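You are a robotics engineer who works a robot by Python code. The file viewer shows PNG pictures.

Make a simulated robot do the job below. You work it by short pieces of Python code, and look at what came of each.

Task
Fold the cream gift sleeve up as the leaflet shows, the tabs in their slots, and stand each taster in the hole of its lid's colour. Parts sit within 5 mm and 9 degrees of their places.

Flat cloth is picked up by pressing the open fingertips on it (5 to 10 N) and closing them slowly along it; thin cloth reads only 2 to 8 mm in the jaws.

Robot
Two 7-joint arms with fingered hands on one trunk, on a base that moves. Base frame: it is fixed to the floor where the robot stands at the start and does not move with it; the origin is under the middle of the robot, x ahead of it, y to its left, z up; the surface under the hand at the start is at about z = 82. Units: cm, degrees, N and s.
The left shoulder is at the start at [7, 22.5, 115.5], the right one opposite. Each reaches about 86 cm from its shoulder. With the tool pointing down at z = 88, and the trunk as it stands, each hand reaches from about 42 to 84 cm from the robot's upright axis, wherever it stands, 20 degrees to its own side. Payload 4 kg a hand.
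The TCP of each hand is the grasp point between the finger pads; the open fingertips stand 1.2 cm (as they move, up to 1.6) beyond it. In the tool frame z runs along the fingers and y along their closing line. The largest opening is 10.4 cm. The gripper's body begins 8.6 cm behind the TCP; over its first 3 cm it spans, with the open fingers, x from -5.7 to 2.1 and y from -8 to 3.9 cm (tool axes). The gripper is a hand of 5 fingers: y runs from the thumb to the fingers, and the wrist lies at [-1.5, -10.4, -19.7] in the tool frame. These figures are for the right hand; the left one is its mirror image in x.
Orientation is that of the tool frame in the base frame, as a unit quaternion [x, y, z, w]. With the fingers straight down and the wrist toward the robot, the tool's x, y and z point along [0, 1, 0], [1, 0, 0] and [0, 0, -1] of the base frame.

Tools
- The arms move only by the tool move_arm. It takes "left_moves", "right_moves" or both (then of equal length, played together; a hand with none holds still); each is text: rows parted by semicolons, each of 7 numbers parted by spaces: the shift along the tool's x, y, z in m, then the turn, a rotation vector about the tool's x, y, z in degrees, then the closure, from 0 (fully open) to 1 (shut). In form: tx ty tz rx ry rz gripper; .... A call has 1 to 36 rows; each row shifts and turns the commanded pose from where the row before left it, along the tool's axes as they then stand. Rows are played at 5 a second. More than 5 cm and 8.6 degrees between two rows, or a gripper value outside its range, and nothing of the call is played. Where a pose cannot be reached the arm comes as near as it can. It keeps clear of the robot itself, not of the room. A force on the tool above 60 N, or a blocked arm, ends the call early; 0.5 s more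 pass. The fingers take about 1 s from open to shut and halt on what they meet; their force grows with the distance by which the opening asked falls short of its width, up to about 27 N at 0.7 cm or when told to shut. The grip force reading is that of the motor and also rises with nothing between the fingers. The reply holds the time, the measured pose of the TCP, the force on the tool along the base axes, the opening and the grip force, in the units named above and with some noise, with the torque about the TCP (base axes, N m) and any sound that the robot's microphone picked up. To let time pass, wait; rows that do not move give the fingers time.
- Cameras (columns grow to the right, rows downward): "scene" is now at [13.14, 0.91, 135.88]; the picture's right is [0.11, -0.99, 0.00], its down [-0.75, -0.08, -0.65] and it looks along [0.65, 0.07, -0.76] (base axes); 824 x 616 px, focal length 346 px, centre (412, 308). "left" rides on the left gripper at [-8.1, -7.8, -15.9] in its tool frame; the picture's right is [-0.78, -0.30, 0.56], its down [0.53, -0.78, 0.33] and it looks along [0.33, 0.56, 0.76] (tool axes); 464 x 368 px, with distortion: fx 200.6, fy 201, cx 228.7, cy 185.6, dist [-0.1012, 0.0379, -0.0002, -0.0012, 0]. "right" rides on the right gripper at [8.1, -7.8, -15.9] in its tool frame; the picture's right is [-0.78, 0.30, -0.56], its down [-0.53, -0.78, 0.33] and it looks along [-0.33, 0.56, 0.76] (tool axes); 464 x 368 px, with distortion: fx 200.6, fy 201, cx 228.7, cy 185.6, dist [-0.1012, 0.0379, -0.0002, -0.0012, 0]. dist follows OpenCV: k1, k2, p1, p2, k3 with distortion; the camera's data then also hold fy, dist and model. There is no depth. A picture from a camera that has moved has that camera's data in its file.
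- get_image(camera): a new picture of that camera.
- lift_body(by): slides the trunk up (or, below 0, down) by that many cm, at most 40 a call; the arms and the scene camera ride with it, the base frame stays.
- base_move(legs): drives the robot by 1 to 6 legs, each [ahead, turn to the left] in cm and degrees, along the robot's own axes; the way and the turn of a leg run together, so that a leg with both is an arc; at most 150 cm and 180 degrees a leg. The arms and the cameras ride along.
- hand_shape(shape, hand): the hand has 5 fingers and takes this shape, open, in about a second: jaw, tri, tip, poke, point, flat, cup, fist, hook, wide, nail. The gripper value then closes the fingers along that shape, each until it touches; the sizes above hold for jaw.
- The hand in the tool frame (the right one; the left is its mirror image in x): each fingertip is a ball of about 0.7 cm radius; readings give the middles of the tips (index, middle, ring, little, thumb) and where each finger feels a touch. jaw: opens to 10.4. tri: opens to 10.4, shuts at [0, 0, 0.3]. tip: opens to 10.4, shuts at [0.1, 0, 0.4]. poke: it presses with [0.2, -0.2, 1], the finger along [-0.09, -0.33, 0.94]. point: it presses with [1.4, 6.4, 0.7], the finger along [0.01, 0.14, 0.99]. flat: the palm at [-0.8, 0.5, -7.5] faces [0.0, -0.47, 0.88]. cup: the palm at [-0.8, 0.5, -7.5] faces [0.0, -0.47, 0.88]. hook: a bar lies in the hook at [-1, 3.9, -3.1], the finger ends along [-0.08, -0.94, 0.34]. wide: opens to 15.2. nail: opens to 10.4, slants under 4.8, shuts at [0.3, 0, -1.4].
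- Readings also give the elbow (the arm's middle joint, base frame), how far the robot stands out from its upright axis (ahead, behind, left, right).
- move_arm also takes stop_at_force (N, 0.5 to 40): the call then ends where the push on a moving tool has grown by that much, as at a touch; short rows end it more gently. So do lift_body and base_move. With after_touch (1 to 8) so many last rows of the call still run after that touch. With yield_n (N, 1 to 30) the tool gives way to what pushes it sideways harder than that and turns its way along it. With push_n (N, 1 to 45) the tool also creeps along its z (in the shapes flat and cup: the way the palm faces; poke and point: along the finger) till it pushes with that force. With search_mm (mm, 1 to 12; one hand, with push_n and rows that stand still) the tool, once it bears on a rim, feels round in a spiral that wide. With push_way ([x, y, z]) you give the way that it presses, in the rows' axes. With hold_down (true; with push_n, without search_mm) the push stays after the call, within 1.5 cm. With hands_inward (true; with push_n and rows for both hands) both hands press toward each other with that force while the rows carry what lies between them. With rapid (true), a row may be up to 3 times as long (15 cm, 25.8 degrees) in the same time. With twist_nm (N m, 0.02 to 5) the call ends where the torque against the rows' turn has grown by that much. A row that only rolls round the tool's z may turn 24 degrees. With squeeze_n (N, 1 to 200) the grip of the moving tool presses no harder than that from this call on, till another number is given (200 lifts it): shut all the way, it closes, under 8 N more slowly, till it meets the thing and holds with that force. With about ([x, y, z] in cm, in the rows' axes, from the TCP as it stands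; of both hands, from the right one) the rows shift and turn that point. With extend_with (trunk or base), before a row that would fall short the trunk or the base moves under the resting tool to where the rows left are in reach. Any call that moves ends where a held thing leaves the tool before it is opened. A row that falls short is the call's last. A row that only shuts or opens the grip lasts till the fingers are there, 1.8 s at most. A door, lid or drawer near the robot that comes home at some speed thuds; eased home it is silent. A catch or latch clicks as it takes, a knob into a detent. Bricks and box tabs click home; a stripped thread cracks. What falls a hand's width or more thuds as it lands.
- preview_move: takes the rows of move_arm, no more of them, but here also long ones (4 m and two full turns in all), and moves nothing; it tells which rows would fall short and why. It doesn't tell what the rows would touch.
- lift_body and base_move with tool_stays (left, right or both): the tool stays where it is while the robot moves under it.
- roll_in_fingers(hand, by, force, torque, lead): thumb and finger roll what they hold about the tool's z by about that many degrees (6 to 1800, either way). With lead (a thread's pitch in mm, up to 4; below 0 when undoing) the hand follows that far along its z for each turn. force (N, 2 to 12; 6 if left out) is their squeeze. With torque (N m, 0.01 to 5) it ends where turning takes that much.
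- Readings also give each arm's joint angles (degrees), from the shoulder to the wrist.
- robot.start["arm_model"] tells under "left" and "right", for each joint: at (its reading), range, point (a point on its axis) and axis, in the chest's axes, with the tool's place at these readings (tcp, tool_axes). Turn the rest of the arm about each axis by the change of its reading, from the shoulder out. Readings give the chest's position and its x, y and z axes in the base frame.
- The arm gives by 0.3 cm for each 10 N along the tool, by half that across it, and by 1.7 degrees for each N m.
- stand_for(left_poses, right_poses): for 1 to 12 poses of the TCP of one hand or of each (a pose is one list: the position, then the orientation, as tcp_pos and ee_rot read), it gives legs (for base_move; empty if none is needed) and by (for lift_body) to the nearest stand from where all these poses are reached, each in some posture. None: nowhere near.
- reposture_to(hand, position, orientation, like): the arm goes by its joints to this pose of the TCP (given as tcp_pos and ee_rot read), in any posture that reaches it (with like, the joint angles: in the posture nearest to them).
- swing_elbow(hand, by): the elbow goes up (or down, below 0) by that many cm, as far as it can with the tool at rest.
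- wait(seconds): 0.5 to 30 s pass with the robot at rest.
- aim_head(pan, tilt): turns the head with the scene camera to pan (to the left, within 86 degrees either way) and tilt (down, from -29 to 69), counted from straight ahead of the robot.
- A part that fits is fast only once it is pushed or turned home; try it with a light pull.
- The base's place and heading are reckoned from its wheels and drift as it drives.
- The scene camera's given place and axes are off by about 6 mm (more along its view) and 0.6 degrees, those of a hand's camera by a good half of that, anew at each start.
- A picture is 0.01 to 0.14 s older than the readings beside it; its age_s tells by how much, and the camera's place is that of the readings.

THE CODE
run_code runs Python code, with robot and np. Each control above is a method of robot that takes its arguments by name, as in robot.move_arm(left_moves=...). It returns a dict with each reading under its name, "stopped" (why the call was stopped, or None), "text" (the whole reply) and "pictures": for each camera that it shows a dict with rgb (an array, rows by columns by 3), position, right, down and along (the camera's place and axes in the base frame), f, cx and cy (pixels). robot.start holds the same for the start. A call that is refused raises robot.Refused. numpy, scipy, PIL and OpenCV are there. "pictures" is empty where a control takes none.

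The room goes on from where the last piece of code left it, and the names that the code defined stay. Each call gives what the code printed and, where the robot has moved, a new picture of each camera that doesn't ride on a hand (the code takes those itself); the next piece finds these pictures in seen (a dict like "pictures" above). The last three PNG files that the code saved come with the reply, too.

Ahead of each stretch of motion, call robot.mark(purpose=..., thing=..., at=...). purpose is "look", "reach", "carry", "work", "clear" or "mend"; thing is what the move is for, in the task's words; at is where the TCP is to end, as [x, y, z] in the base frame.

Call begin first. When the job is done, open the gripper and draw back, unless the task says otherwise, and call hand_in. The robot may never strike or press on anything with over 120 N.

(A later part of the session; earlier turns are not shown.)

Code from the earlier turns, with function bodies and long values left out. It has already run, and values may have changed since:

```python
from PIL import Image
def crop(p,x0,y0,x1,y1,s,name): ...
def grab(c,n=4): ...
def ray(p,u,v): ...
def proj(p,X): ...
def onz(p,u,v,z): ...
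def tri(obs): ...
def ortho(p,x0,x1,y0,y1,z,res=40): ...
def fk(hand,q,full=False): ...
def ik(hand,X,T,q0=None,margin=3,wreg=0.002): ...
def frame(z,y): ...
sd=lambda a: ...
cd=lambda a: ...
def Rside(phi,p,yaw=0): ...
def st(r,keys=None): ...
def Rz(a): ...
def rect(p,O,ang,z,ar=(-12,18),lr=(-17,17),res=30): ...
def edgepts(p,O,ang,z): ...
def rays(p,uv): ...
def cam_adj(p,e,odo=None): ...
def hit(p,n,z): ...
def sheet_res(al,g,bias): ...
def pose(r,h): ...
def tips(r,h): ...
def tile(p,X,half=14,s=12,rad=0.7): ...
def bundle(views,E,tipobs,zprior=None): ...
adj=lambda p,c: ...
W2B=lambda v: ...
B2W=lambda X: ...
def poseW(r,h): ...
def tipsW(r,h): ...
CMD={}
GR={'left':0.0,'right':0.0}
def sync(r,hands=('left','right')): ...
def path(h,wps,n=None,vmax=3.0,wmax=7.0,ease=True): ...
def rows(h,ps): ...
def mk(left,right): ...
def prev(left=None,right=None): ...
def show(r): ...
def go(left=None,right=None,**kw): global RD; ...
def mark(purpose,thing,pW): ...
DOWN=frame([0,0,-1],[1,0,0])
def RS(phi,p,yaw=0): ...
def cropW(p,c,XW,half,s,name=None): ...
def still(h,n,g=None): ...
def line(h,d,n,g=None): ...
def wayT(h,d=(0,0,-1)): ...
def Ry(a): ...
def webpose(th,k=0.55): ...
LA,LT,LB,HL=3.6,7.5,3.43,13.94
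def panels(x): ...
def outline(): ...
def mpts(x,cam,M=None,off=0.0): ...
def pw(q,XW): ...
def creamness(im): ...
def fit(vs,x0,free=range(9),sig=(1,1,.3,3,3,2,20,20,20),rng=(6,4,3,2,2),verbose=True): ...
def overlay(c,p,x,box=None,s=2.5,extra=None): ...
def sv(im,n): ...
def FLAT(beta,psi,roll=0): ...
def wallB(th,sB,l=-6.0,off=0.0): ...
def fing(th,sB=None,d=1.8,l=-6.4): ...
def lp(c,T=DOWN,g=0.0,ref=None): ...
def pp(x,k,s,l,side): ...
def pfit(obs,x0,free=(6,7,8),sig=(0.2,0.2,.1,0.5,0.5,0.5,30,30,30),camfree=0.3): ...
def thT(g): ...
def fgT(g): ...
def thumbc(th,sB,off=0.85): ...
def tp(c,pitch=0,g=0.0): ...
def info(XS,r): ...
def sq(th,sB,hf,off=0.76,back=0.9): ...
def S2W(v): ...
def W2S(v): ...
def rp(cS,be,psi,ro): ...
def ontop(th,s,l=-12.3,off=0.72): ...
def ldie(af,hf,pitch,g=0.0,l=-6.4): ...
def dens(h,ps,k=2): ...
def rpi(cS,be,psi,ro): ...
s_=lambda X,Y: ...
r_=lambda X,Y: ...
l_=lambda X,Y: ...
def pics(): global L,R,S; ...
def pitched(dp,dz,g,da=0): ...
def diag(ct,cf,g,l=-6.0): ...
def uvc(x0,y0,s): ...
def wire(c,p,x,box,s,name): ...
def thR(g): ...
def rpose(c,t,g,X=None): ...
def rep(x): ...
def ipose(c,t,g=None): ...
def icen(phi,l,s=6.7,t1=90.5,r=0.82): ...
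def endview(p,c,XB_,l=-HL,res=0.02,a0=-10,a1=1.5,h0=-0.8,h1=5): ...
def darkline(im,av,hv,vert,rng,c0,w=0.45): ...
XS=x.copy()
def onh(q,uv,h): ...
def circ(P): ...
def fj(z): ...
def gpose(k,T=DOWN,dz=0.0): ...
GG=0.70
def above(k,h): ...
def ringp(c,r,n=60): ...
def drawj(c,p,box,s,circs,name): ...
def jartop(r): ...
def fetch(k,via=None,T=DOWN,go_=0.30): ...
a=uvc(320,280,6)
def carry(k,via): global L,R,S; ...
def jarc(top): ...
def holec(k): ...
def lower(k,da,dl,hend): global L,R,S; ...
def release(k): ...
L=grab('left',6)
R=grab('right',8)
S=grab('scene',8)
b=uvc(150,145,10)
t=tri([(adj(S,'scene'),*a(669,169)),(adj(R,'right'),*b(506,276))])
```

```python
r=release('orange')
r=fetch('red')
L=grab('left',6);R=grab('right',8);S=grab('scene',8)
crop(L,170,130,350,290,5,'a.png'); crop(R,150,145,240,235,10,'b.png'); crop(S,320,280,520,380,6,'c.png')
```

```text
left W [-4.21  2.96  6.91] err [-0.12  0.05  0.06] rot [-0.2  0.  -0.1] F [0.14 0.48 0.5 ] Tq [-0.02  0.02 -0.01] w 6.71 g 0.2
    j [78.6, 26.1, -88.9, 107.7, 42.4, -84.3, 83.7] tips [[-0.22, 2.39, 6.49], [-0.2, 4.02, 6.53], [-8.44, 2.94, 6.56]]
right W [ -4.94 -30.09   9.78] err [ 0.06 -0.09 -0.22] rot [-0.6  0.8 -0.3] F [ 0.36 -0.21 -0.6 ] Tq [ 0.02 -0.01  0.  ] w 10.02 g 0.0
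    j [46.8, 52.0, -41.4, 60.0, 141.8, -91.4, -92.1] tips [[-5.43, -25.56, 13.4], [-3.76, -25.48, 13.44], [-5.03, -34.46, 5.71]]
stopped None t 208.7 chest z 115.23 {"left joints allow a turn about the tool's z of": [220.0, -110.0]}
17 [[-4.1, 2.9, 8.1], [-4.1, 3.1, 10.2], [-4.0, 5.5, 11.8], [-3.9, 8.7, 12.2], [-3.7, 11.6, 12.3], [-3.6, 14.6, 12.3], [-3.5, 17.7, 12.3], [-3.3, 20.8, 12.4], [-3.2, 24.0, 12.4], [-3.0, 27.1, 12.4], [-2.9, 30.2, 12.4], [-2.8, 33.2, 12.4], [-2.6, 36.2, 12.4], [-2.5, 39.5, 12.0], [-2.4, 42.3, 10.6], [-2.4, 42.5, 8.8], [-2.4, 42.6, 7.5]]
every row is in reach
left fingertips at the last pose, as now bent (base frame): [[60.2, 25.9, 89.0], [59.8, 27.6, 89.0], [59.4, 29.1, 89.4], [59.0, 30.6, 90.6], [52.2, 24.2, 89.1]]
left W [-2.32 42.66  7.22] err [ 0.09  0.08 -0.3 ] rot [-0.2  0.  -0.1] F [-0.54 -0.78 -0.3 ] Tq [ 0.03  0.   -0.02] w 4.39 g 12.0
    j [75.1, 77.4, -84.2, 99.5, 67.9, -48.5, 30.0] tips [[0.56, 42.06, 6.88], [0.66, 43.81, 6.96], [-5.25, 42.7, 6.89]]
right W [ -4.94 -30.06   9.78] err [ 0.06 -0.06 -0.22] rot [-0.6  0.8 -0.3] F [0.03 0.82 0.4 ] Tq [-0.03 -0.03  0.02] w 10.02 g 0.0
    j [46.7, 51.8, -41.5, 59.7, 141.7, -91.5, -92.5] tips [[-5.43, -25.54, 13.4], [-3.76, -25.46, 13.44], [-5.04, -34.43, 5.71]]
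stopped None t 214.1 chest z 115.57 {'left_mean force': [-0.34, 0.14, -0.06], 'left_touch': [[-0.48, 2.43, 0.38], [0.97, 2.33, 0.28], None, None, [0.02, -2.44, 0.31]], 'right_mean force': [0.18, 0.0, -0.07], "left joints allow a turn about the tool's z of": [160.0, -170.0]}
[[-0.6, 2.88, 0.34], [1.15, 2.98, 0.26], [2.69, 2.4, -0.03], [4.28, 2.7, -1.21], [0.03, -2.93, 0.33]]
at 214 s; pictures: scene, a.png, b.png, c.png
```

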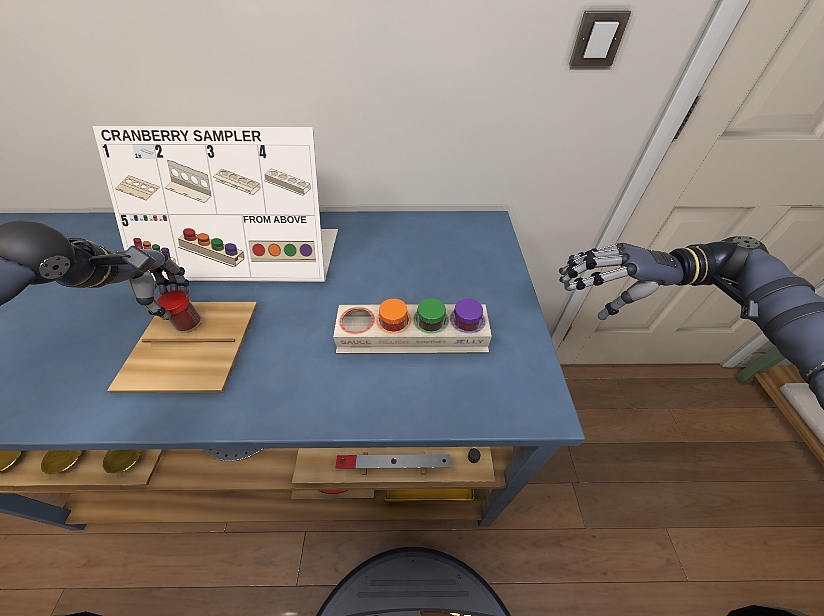

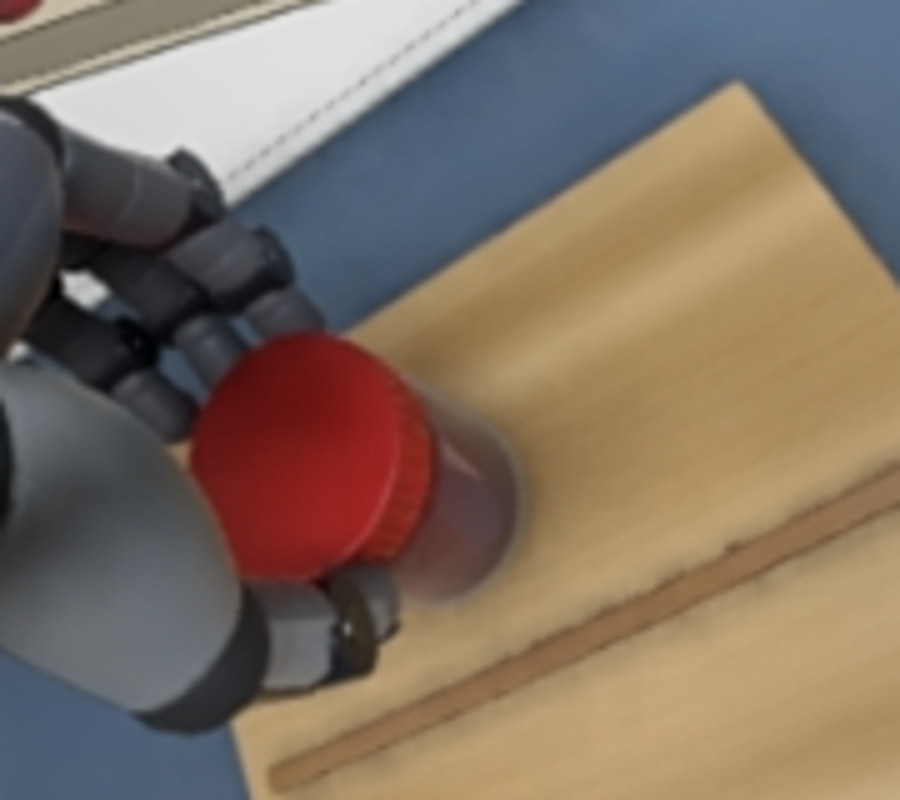

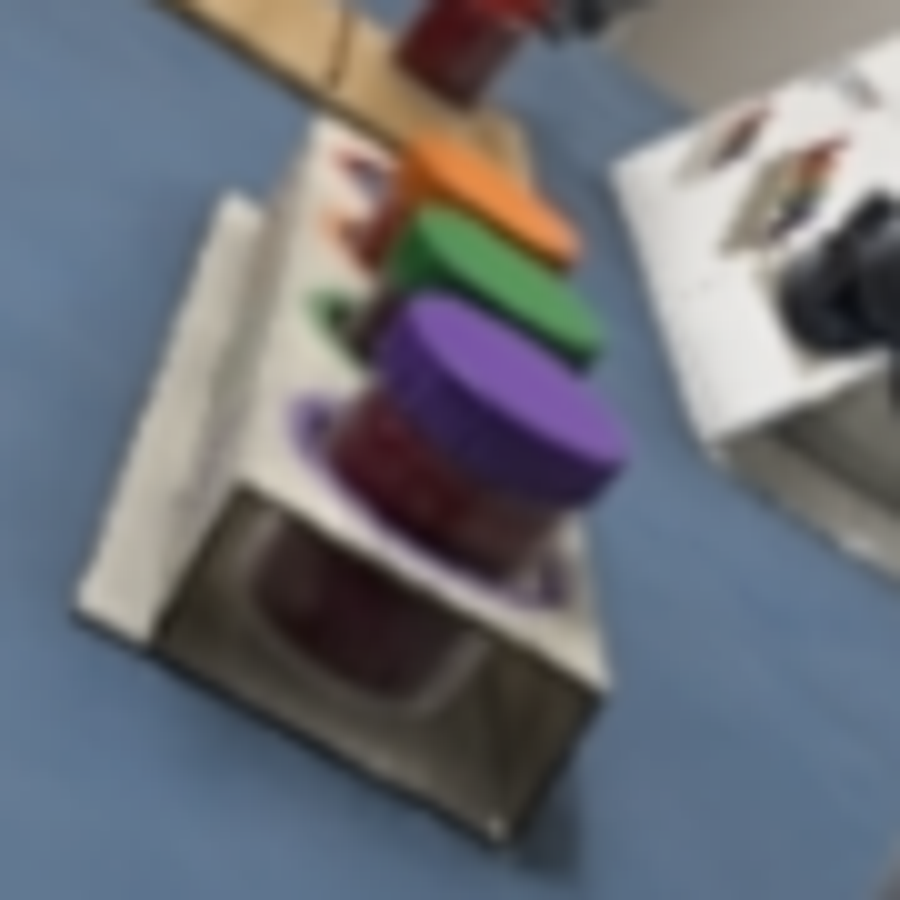

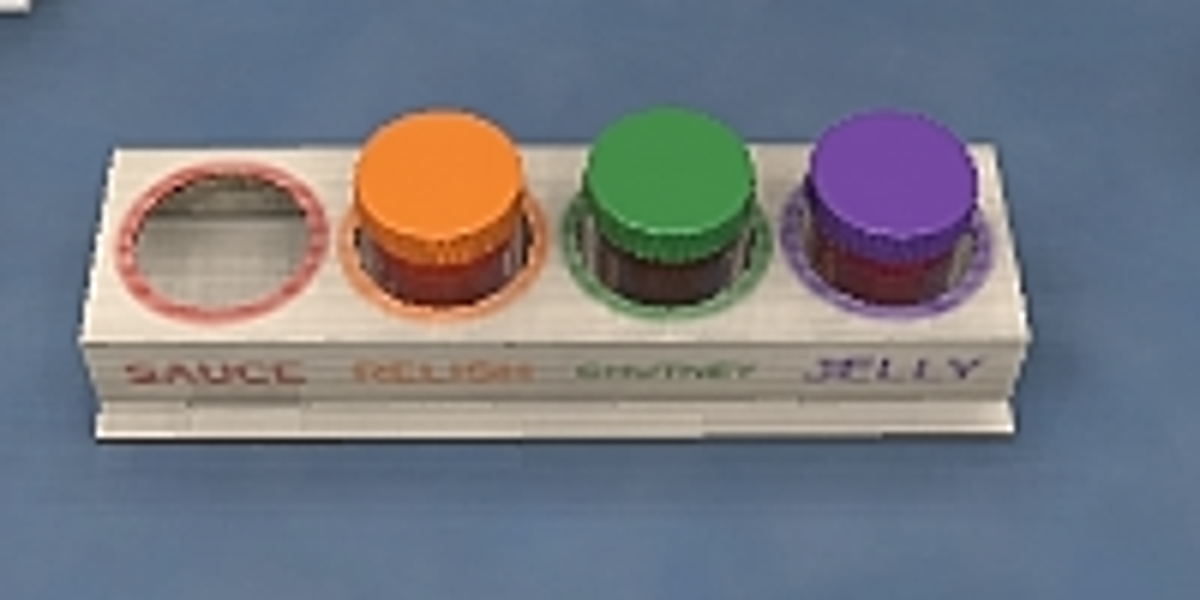

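```python
r=carry('red',[(-2.6,40.7,11.4),(-3.1,32,12.6)])
```

```text
14 [[-2.4, 42.6, 8.6], [-2.5, 41.4, 10.9], [-2.7, 39.1, 11.9], [-2.9, 36.2, 12.3], [-3.0, 33.1, 12.6], [-3.2, 30.3, 12.6], [-3.4, 27.4, 12.6], [-3.6, 24.5, 12.6], [-3.7, 21.6, 12.5], [-3.9, 18.7, 12.5], [-4.0, 15.9, 12.4], [-4.0, 13.1, 12.3], [-4.0, 10.7, 11.7], [-4.0, 9.6, 11.3]]
every row is in reach
left fingertips at the last pose, as now bent (base frame): [[66.8, -6.5, 92.9], [66.3, -4.8, 93.0], [65.5, -3.4, 93.3], [65.3, -1.9, 94.5], [61.1, -7.5, 93.0]]
left W [-4.06  9.63 11.29] err [-0.04 -0.   -0.01] rot [-0.2  0.  -0.1] F [ 1.13  0.29 -2.  ] Tq [ 0.03 -0.02  0.01] w 4.28 g 11.8
    j [81.6, 37.7, -84.9, 114.3, 48.0, -83.8, 77.3] tips [[-1.18, 9.02, 10.95], [-1.17, 10.74, 10.87], [-6.99, 9.67, 10.96]]
right W [ -4.94 -30.08   9.78] err [ 0.06 -0.08 -0.22] rot [-0.6  0.8 -0.3] F [-0.17  0.47  0.4 ] Tq [-0.01 -0.01 -0.08] w 10.02 g 0.0
    j [46.7, 51.8, -41.5, 59.7, 141.7, -91.5, -92.4] tips [[-5.42, -25.55, 13.4], [-3.75, -25.47, 13.44], [-5.03, -34.45, 5.71]]
stopped None t 217.5 chest z 115.52 {'left_touch': [[-0.47, 2.52, 0.38], [0.98, 2.4, 0.43], None, None, [0.0, -2.39, 0.29]], "left joints allow a turn about the tool's z of": [220.0, -110.0]}
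[[-0.6, 2.88, 0.34], [1.12, 2.88, 0.42], [2.75, 2.3, -0.03], [4.17, 2.52, -1.16], [0.03, -2.93, 0.33]] [-4.01  9.83 11.41] [-4.2   9.83  3.81]
at 218 s; pictures: scene, a.png, b.png, c.png
```

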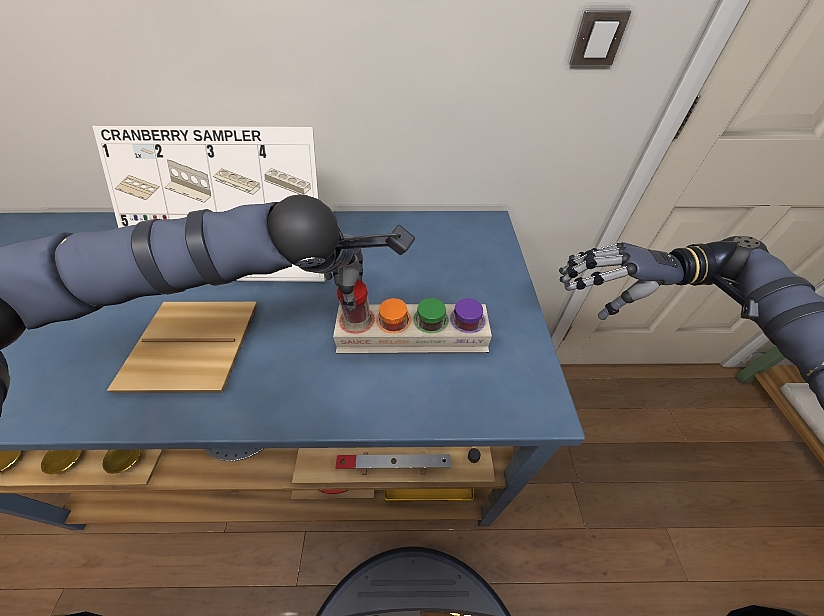

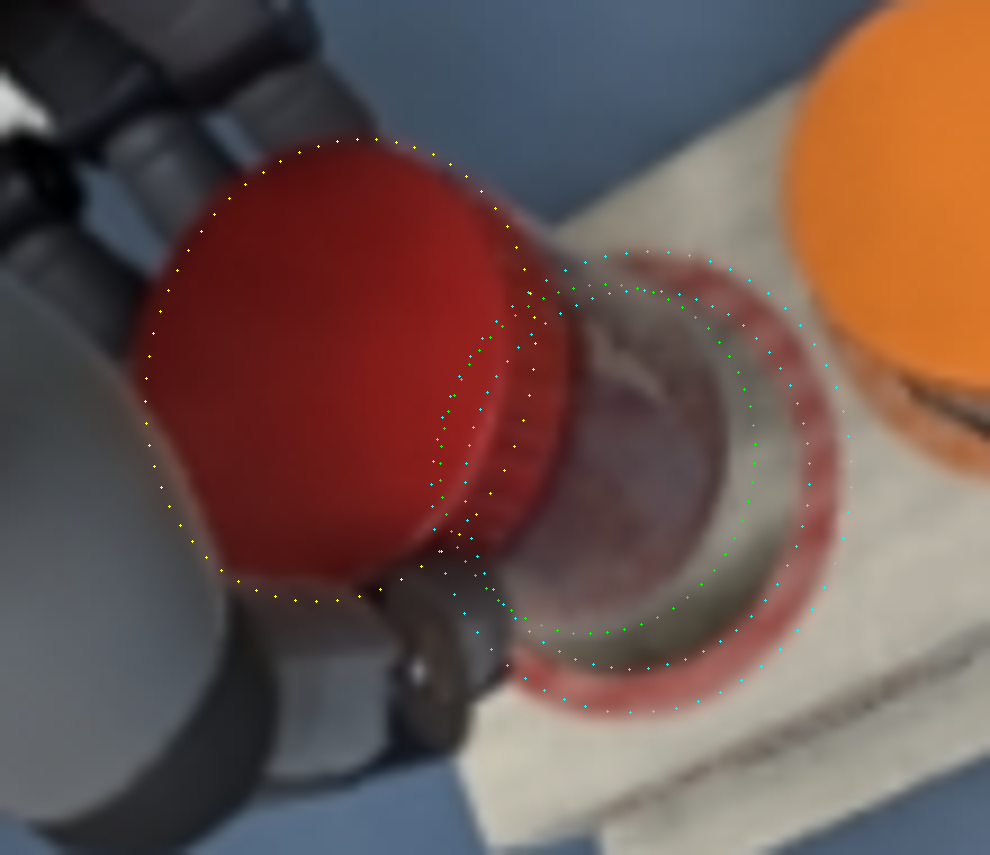

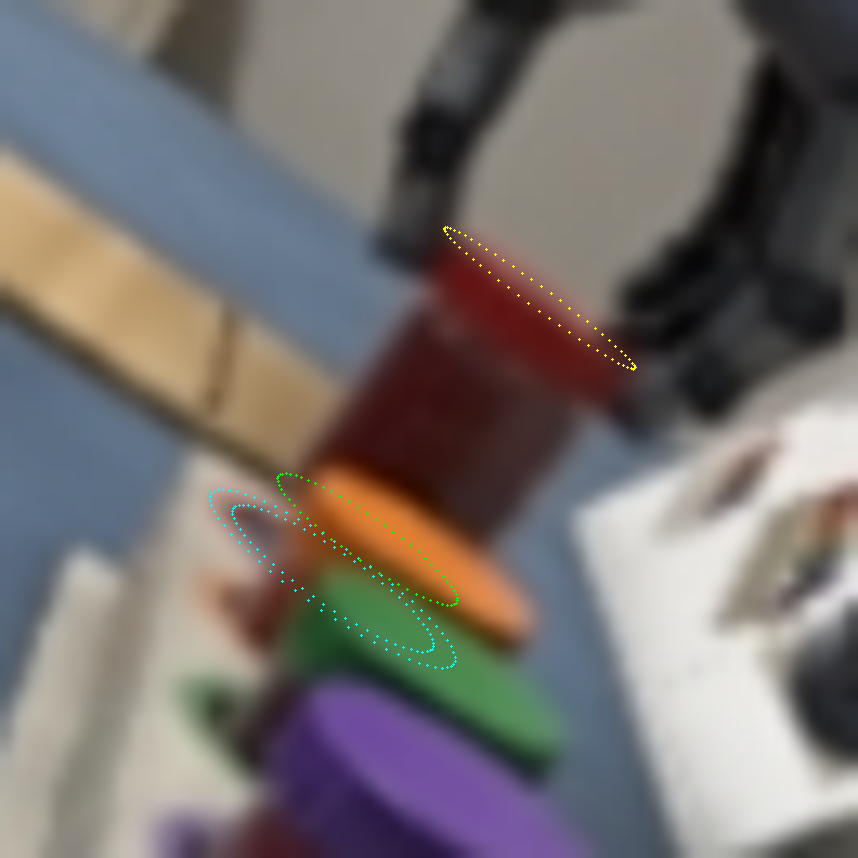

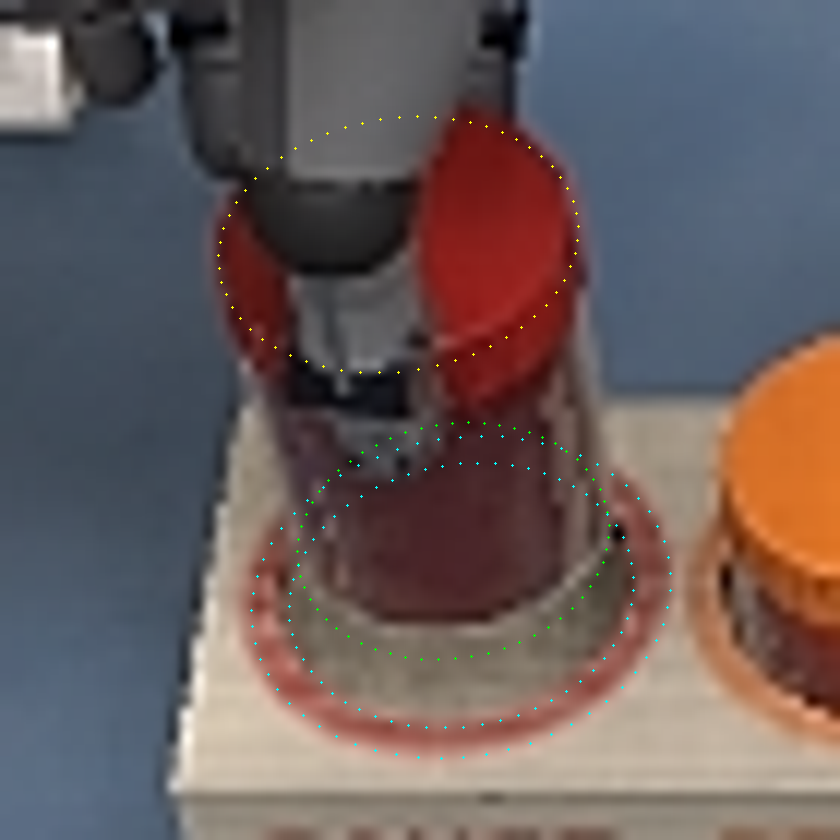

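```python
r=lower('red',-0.07,0.04,6.5)
```

```text
left W [-4.07  9.73  6.61] err [-0.06  0.06  0.11] rot [-0.2  0.  -0.1] F [ 1.18 -0.24 -0.4 ] Tq [-0.02  0.05  0.  ] w 4.28 g 12.7
    j [77.2, 37.6, -88.3, 112.9, 42.1, -79.8, 79.3] tips [[-1.19, 9.12, 6.27], [-1.19, 10.84, 6.19], [-7.0, 9.76, 6.28]]
right W [ -4.94 -30.09   9.77] err [ 0.06 -0.09 -0.23] rot [-0.6  0.8 -0.3] F [-0.26  0.18 -0.3 ] Tq [0.03 0.01 0.02] w 10.02 g 0.0
    j [46.7, 51.8, -41.5, 59.7, 141.7, -91.5, -92.5] tips [[-5.43, -25.57, 13.39], [-3.76, -25.49, 13.43], [-5.04, -34.47, 5.7]]
stopped None t 220.0 chest z 115.54 {'left_mean force': [0.46, -0.22, -0.56], 'left_touch': [[-0.47, 2.54, 0.4], [1.01, 2.41, 0.43], None, None, [0.03, -2.41, 0.31]], 'right_mean force': [-0.33, -0.37, -0.07], "left joints allow a turn about the tool's z of": [220.0, -110.0]}
[[-0.6, 2.88, 0.34], [1.12, 2.88, 0.42], [2.75, 2.3, -0.03], [4.17, 2.52, -1.16], [0.03, -2.93, 0.33]] [-4.03  9.93  6.73] [0.46, -0.22, -0.56]
at 220 s; pictures: scene, a.png, c.png
```

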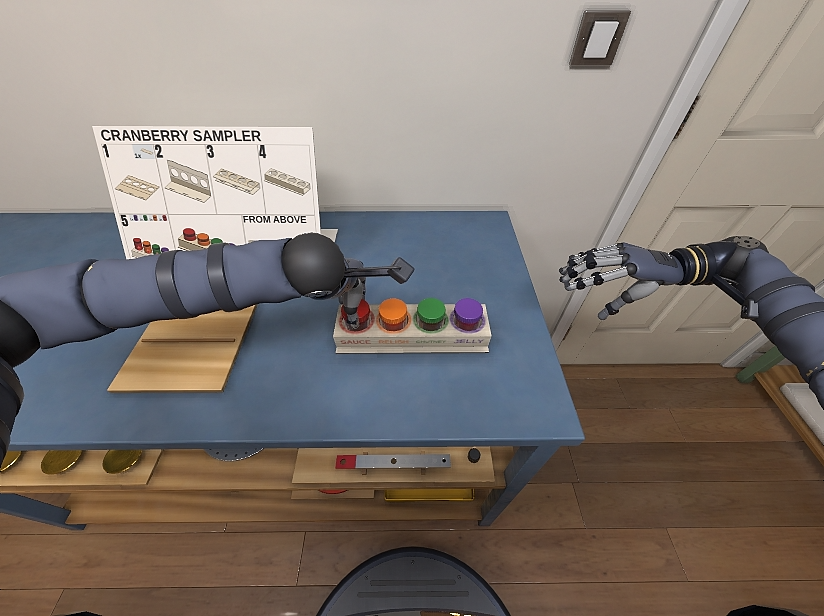

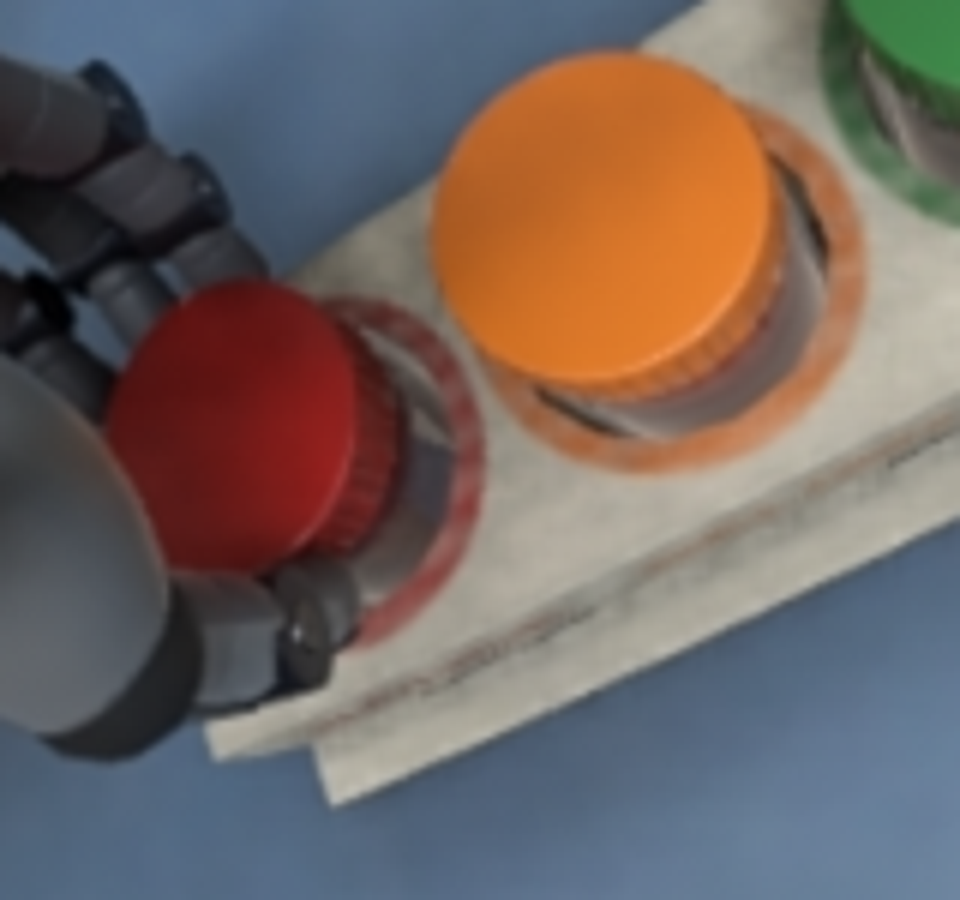

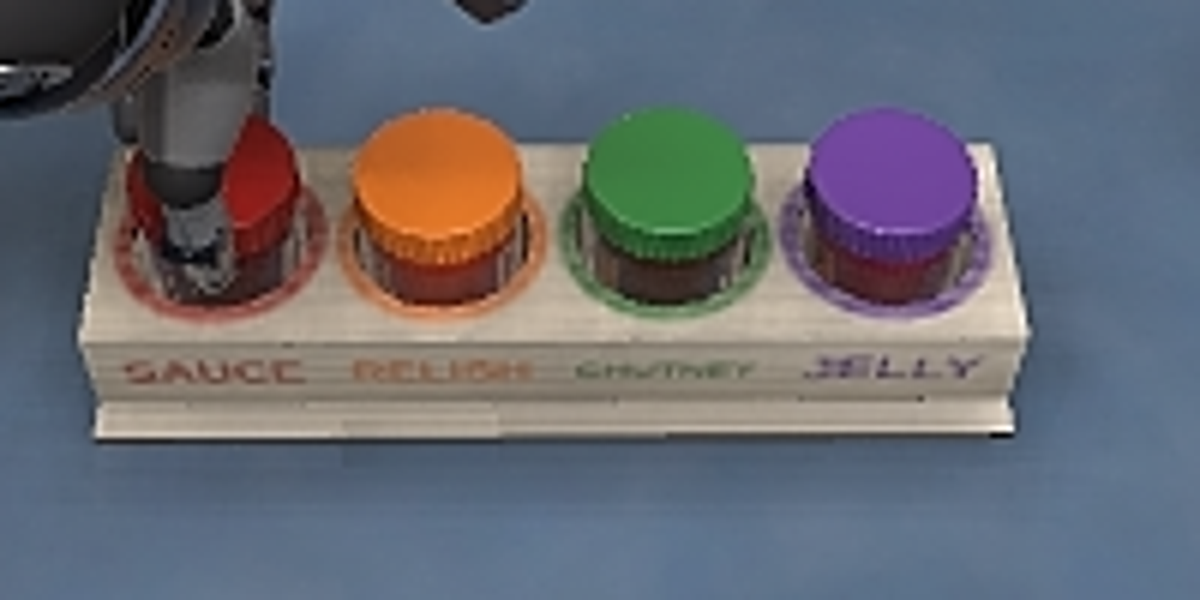

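```python
p0=CMD['left'][0]+[0,0,-0.1]; end=np.array([-14.0,27.0,18.0])
mark('clear','red taster',end)
ps=[(p0,DOWN,GG),(p0,DOWN,0.52),(p0+[0,0,0.3],DOWN,0.36)]
keep=(CMD['left'],GR['left']); CMD['left']=(ps[-1][0],DOWN); GR['left']=0.36
ps+=path('left',[(p0+[0,0.2,4.0],DOWN,0.25),(p0+[-2.0,5,8.0],DOWN,0.1),(end,DOWN,0.0)],vmax=3.2)
CMD['left'],GR['left']=keep
assert 'every row is in reach' in prev(ps,None)['text']
r=go(ps,None)
L=grab('left',8);R=grab('right',16);S=grab('scene',16)
crop(R,150,145,240,235,10,'b.png'); crop(S,320,280,520,380,6,'c.png')
```

```text
every row is in reach
left fingertips at the last pose, as now bent (base frame): [[52.4, 7.5, 99.6], [51.9, 9.1, 99.6], [50.9, 10.5, 100.0], [50.6, 12.0, 101.1], [46.6, 6.4, 99.7]]
left W [-14.05  27.24  17.84] err [-0.05  0.24 -0.16] rot [-0.2  0.  -0.1] F [ 0.01 -0.32  0.6 ] Tq [-0.02 -0.05  0.01] w 10.17 g 0.0
    j [84.2, 77.9, -74.7, 136.7, 64.5, -78.1, 60.3] tips [[-8.18, 26.61, 17.5], [-8.2, 28.35, 17.39], [-19.92, 27.33, 17.62]]
right W [ -4.96 -30.07   9.79] err [ 0.04 -0.07 -0.21] rot [-0.6  0.8 -0.3] F [-0.49  0.46 -0.2 ] Tq [-0.02 -0.   -0.02] w 10.02 g 0.0
    j [46.6, 51.8, -41.5, 59.6, 141.7, -91.5, -92.6] tips [[-5.44, -25.55, 13.41], [-3.77, -25.46, 13.45], [-5.05, -34.44, 5.72]]
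stopped None t 223.6 chest z 115.62 {"left joints allow a turn about the tool's z of": [230.0, -110.0]}
at 224 s; pictures: scene, b.png, c.png
```

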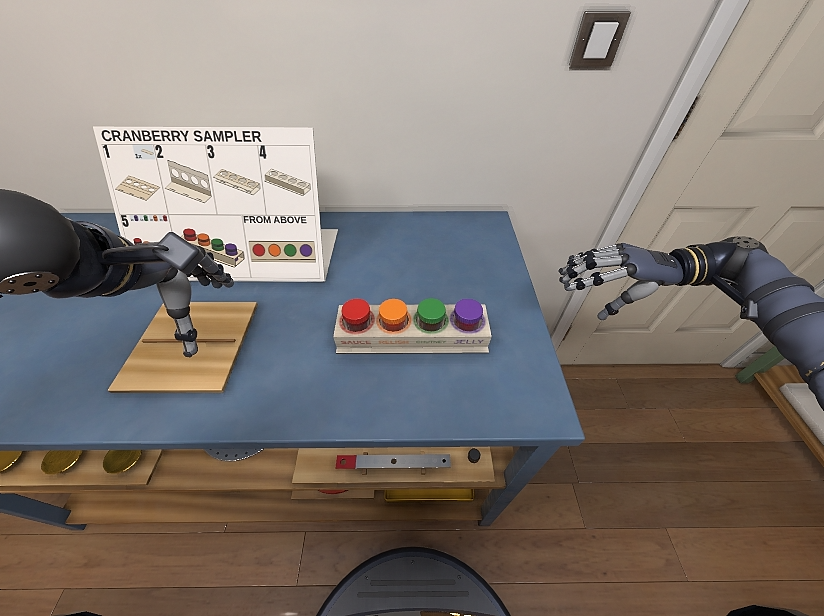

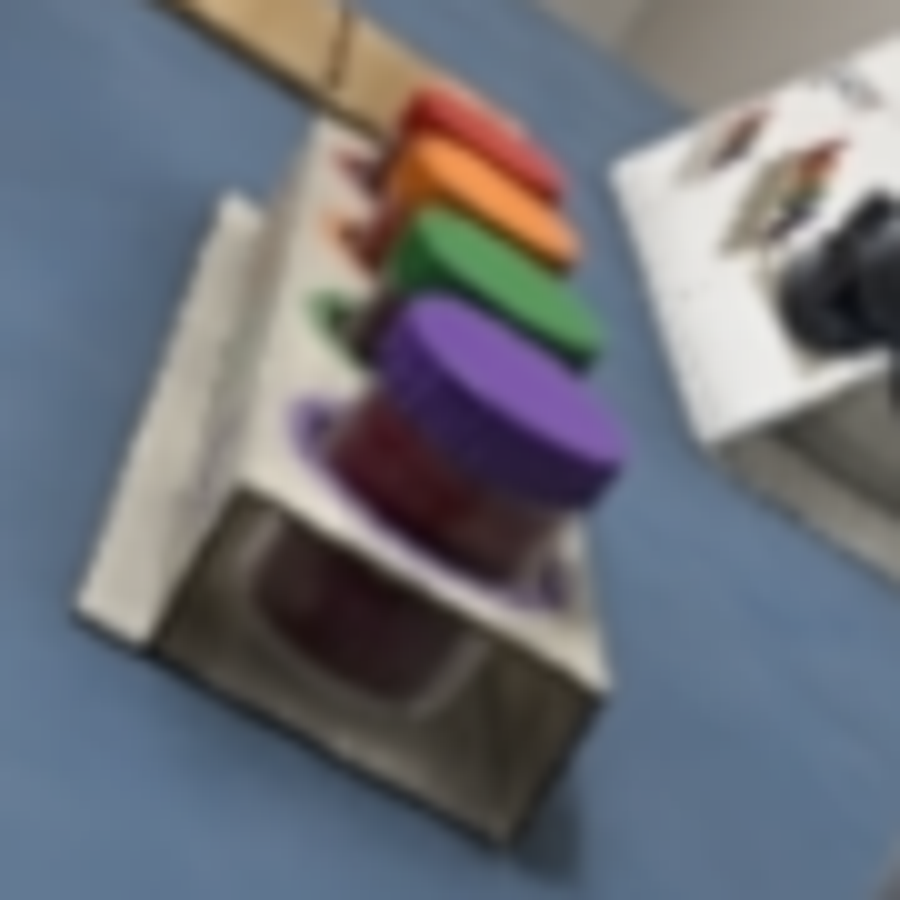

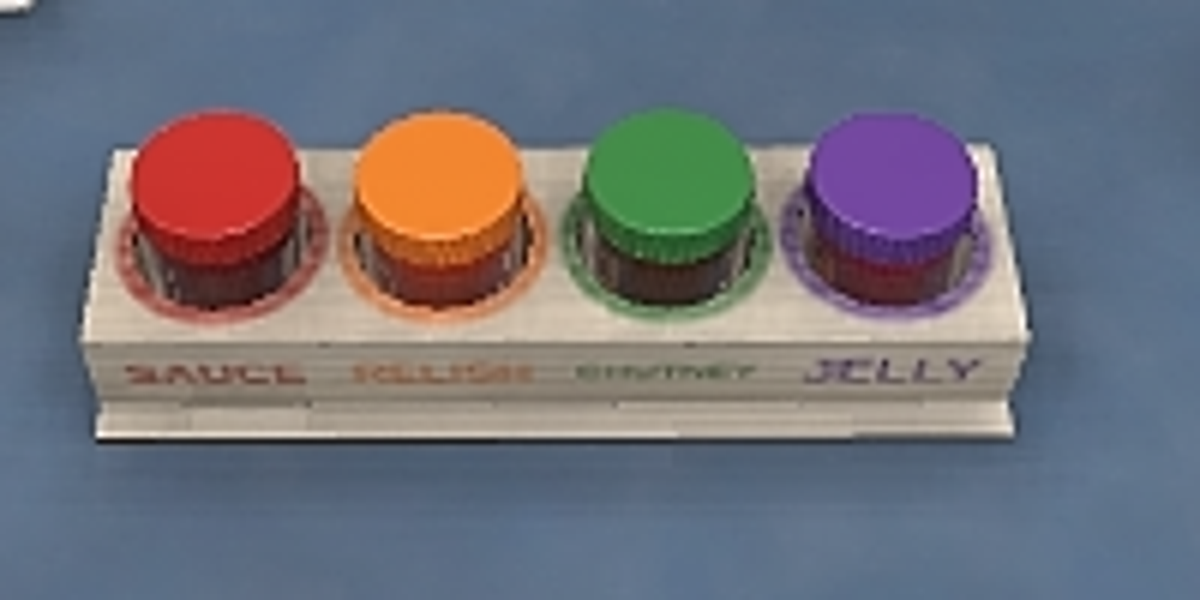

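```python
obs=[('right',R,(0,-8.8,-HL,1),b(73,607)),('right',R,(3,LB,-HL,-1),b(147,641)),('right',R,(2,LT,-HL,-1),b(235,479)),('right',R,(0,0,-HL,-1),b(506,848)),('right',R,(2,0,-HL,-1),b(613,690)),('right',R,(0,-8.8,HL,1),b(227,189)),('right',R,(2,LT,HL,-1),b(317,115)),
     ('scene',S,(0,-8.8,-HL,1),a(1015,435)),('scene',S,(0,-8.8,HL,1),a(96,437)),('scene',S,(2,LT,-HL,-1),a(1031,340)),('scene',S,(2,LT,HL,-1),a(80,343)),('scene',S,(2,0,-HL,-1),a(992,144)),('scene',S,(2,0,HL,-1),a(114,150))]
x=pfit(obs,XS,free=(0,1,3,6,7,8),sig=(1,1,.05,2,1,0.5,30,30,30),camfree=0.15); XB=x[:6].copy(); rep(x)
for k,l,us,ur in [('red',10.17,(215,174),(489,141)),('orange',3.39,(439,174),(496,197)),('green',-3.39,(669,171),(506,276)),('purple',-10.17,(893,172),(517,382))]:
    t=tri([(adj(S,'scene'),*a(*us)),(adj(R,'right'),*b(*ur))]); c=W2S(B2W(t[0])); print(k,c,'off design place',(c[:2]-[-3.78,l]).round(2),'off hole',(c[:2]-W2S(pp(x,2,3.8,l,-1))[:2]).round(2))
im,av,hv=endview(R,'right',XB); Image.fromarray(im).resize((im.shape[1]*2,im.shape[0]*2),Image.BICUBIC).save('a.png')
f,sd_=darkline(im,av,hv,1,(0.8,3.0),lambda t:-7.4-0.1*t); print('front wall lean',np.degrees(np.arctan(f[0])))
```

```text
pfit [-0.14 -0.37  0.   -0.08  0.    0.   94.25 86.61 96.6 ] cam [ 0.01 -0.02  0.02 -0.03  0.03 -0.02] res [ 0.5 -0.3 -0.2  0.5  0.5 -0.1 -0.9  0.1 -0.6 -0.4 -0.1  0.   0.3 -0.  -0.5 -0.3  0.5  0.2 -0.8 -0.4  0.8 -0.  -0.4  0.6  0.6  0.3]
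c2 [ -0.27 -13.94   3.73] c3 [ -7.77 -13.94   3.62] foot [ -7.32 -13.94   0.22] wall dir 277.4616964436675
red [-3.75 10.18  6.66] off design place [0.03 0.01] off hole [0.32 0.01]
orange [-3.86  3.5   6.75] off design place [-0.08  0.11] off hole [0.21 0.11]
green [-3.85 -3.35  6.79] off design place [-0.07  0.04] off hole [0.21 0.04]
purple [ -3.87 -10.03   6.72] off design place [-0.09  0.14] off hole [0.19 0.14]
front wall lean -6.021666555814816
at 224 s; pictures: a.png
```

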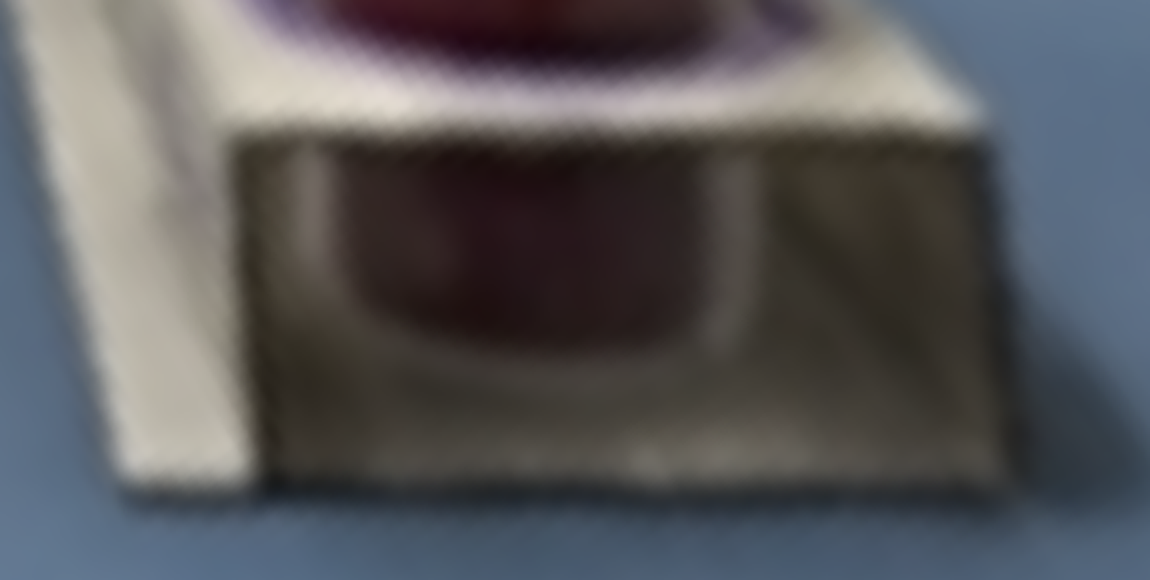

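Request:
hand_in()

```text
Handed in.
```

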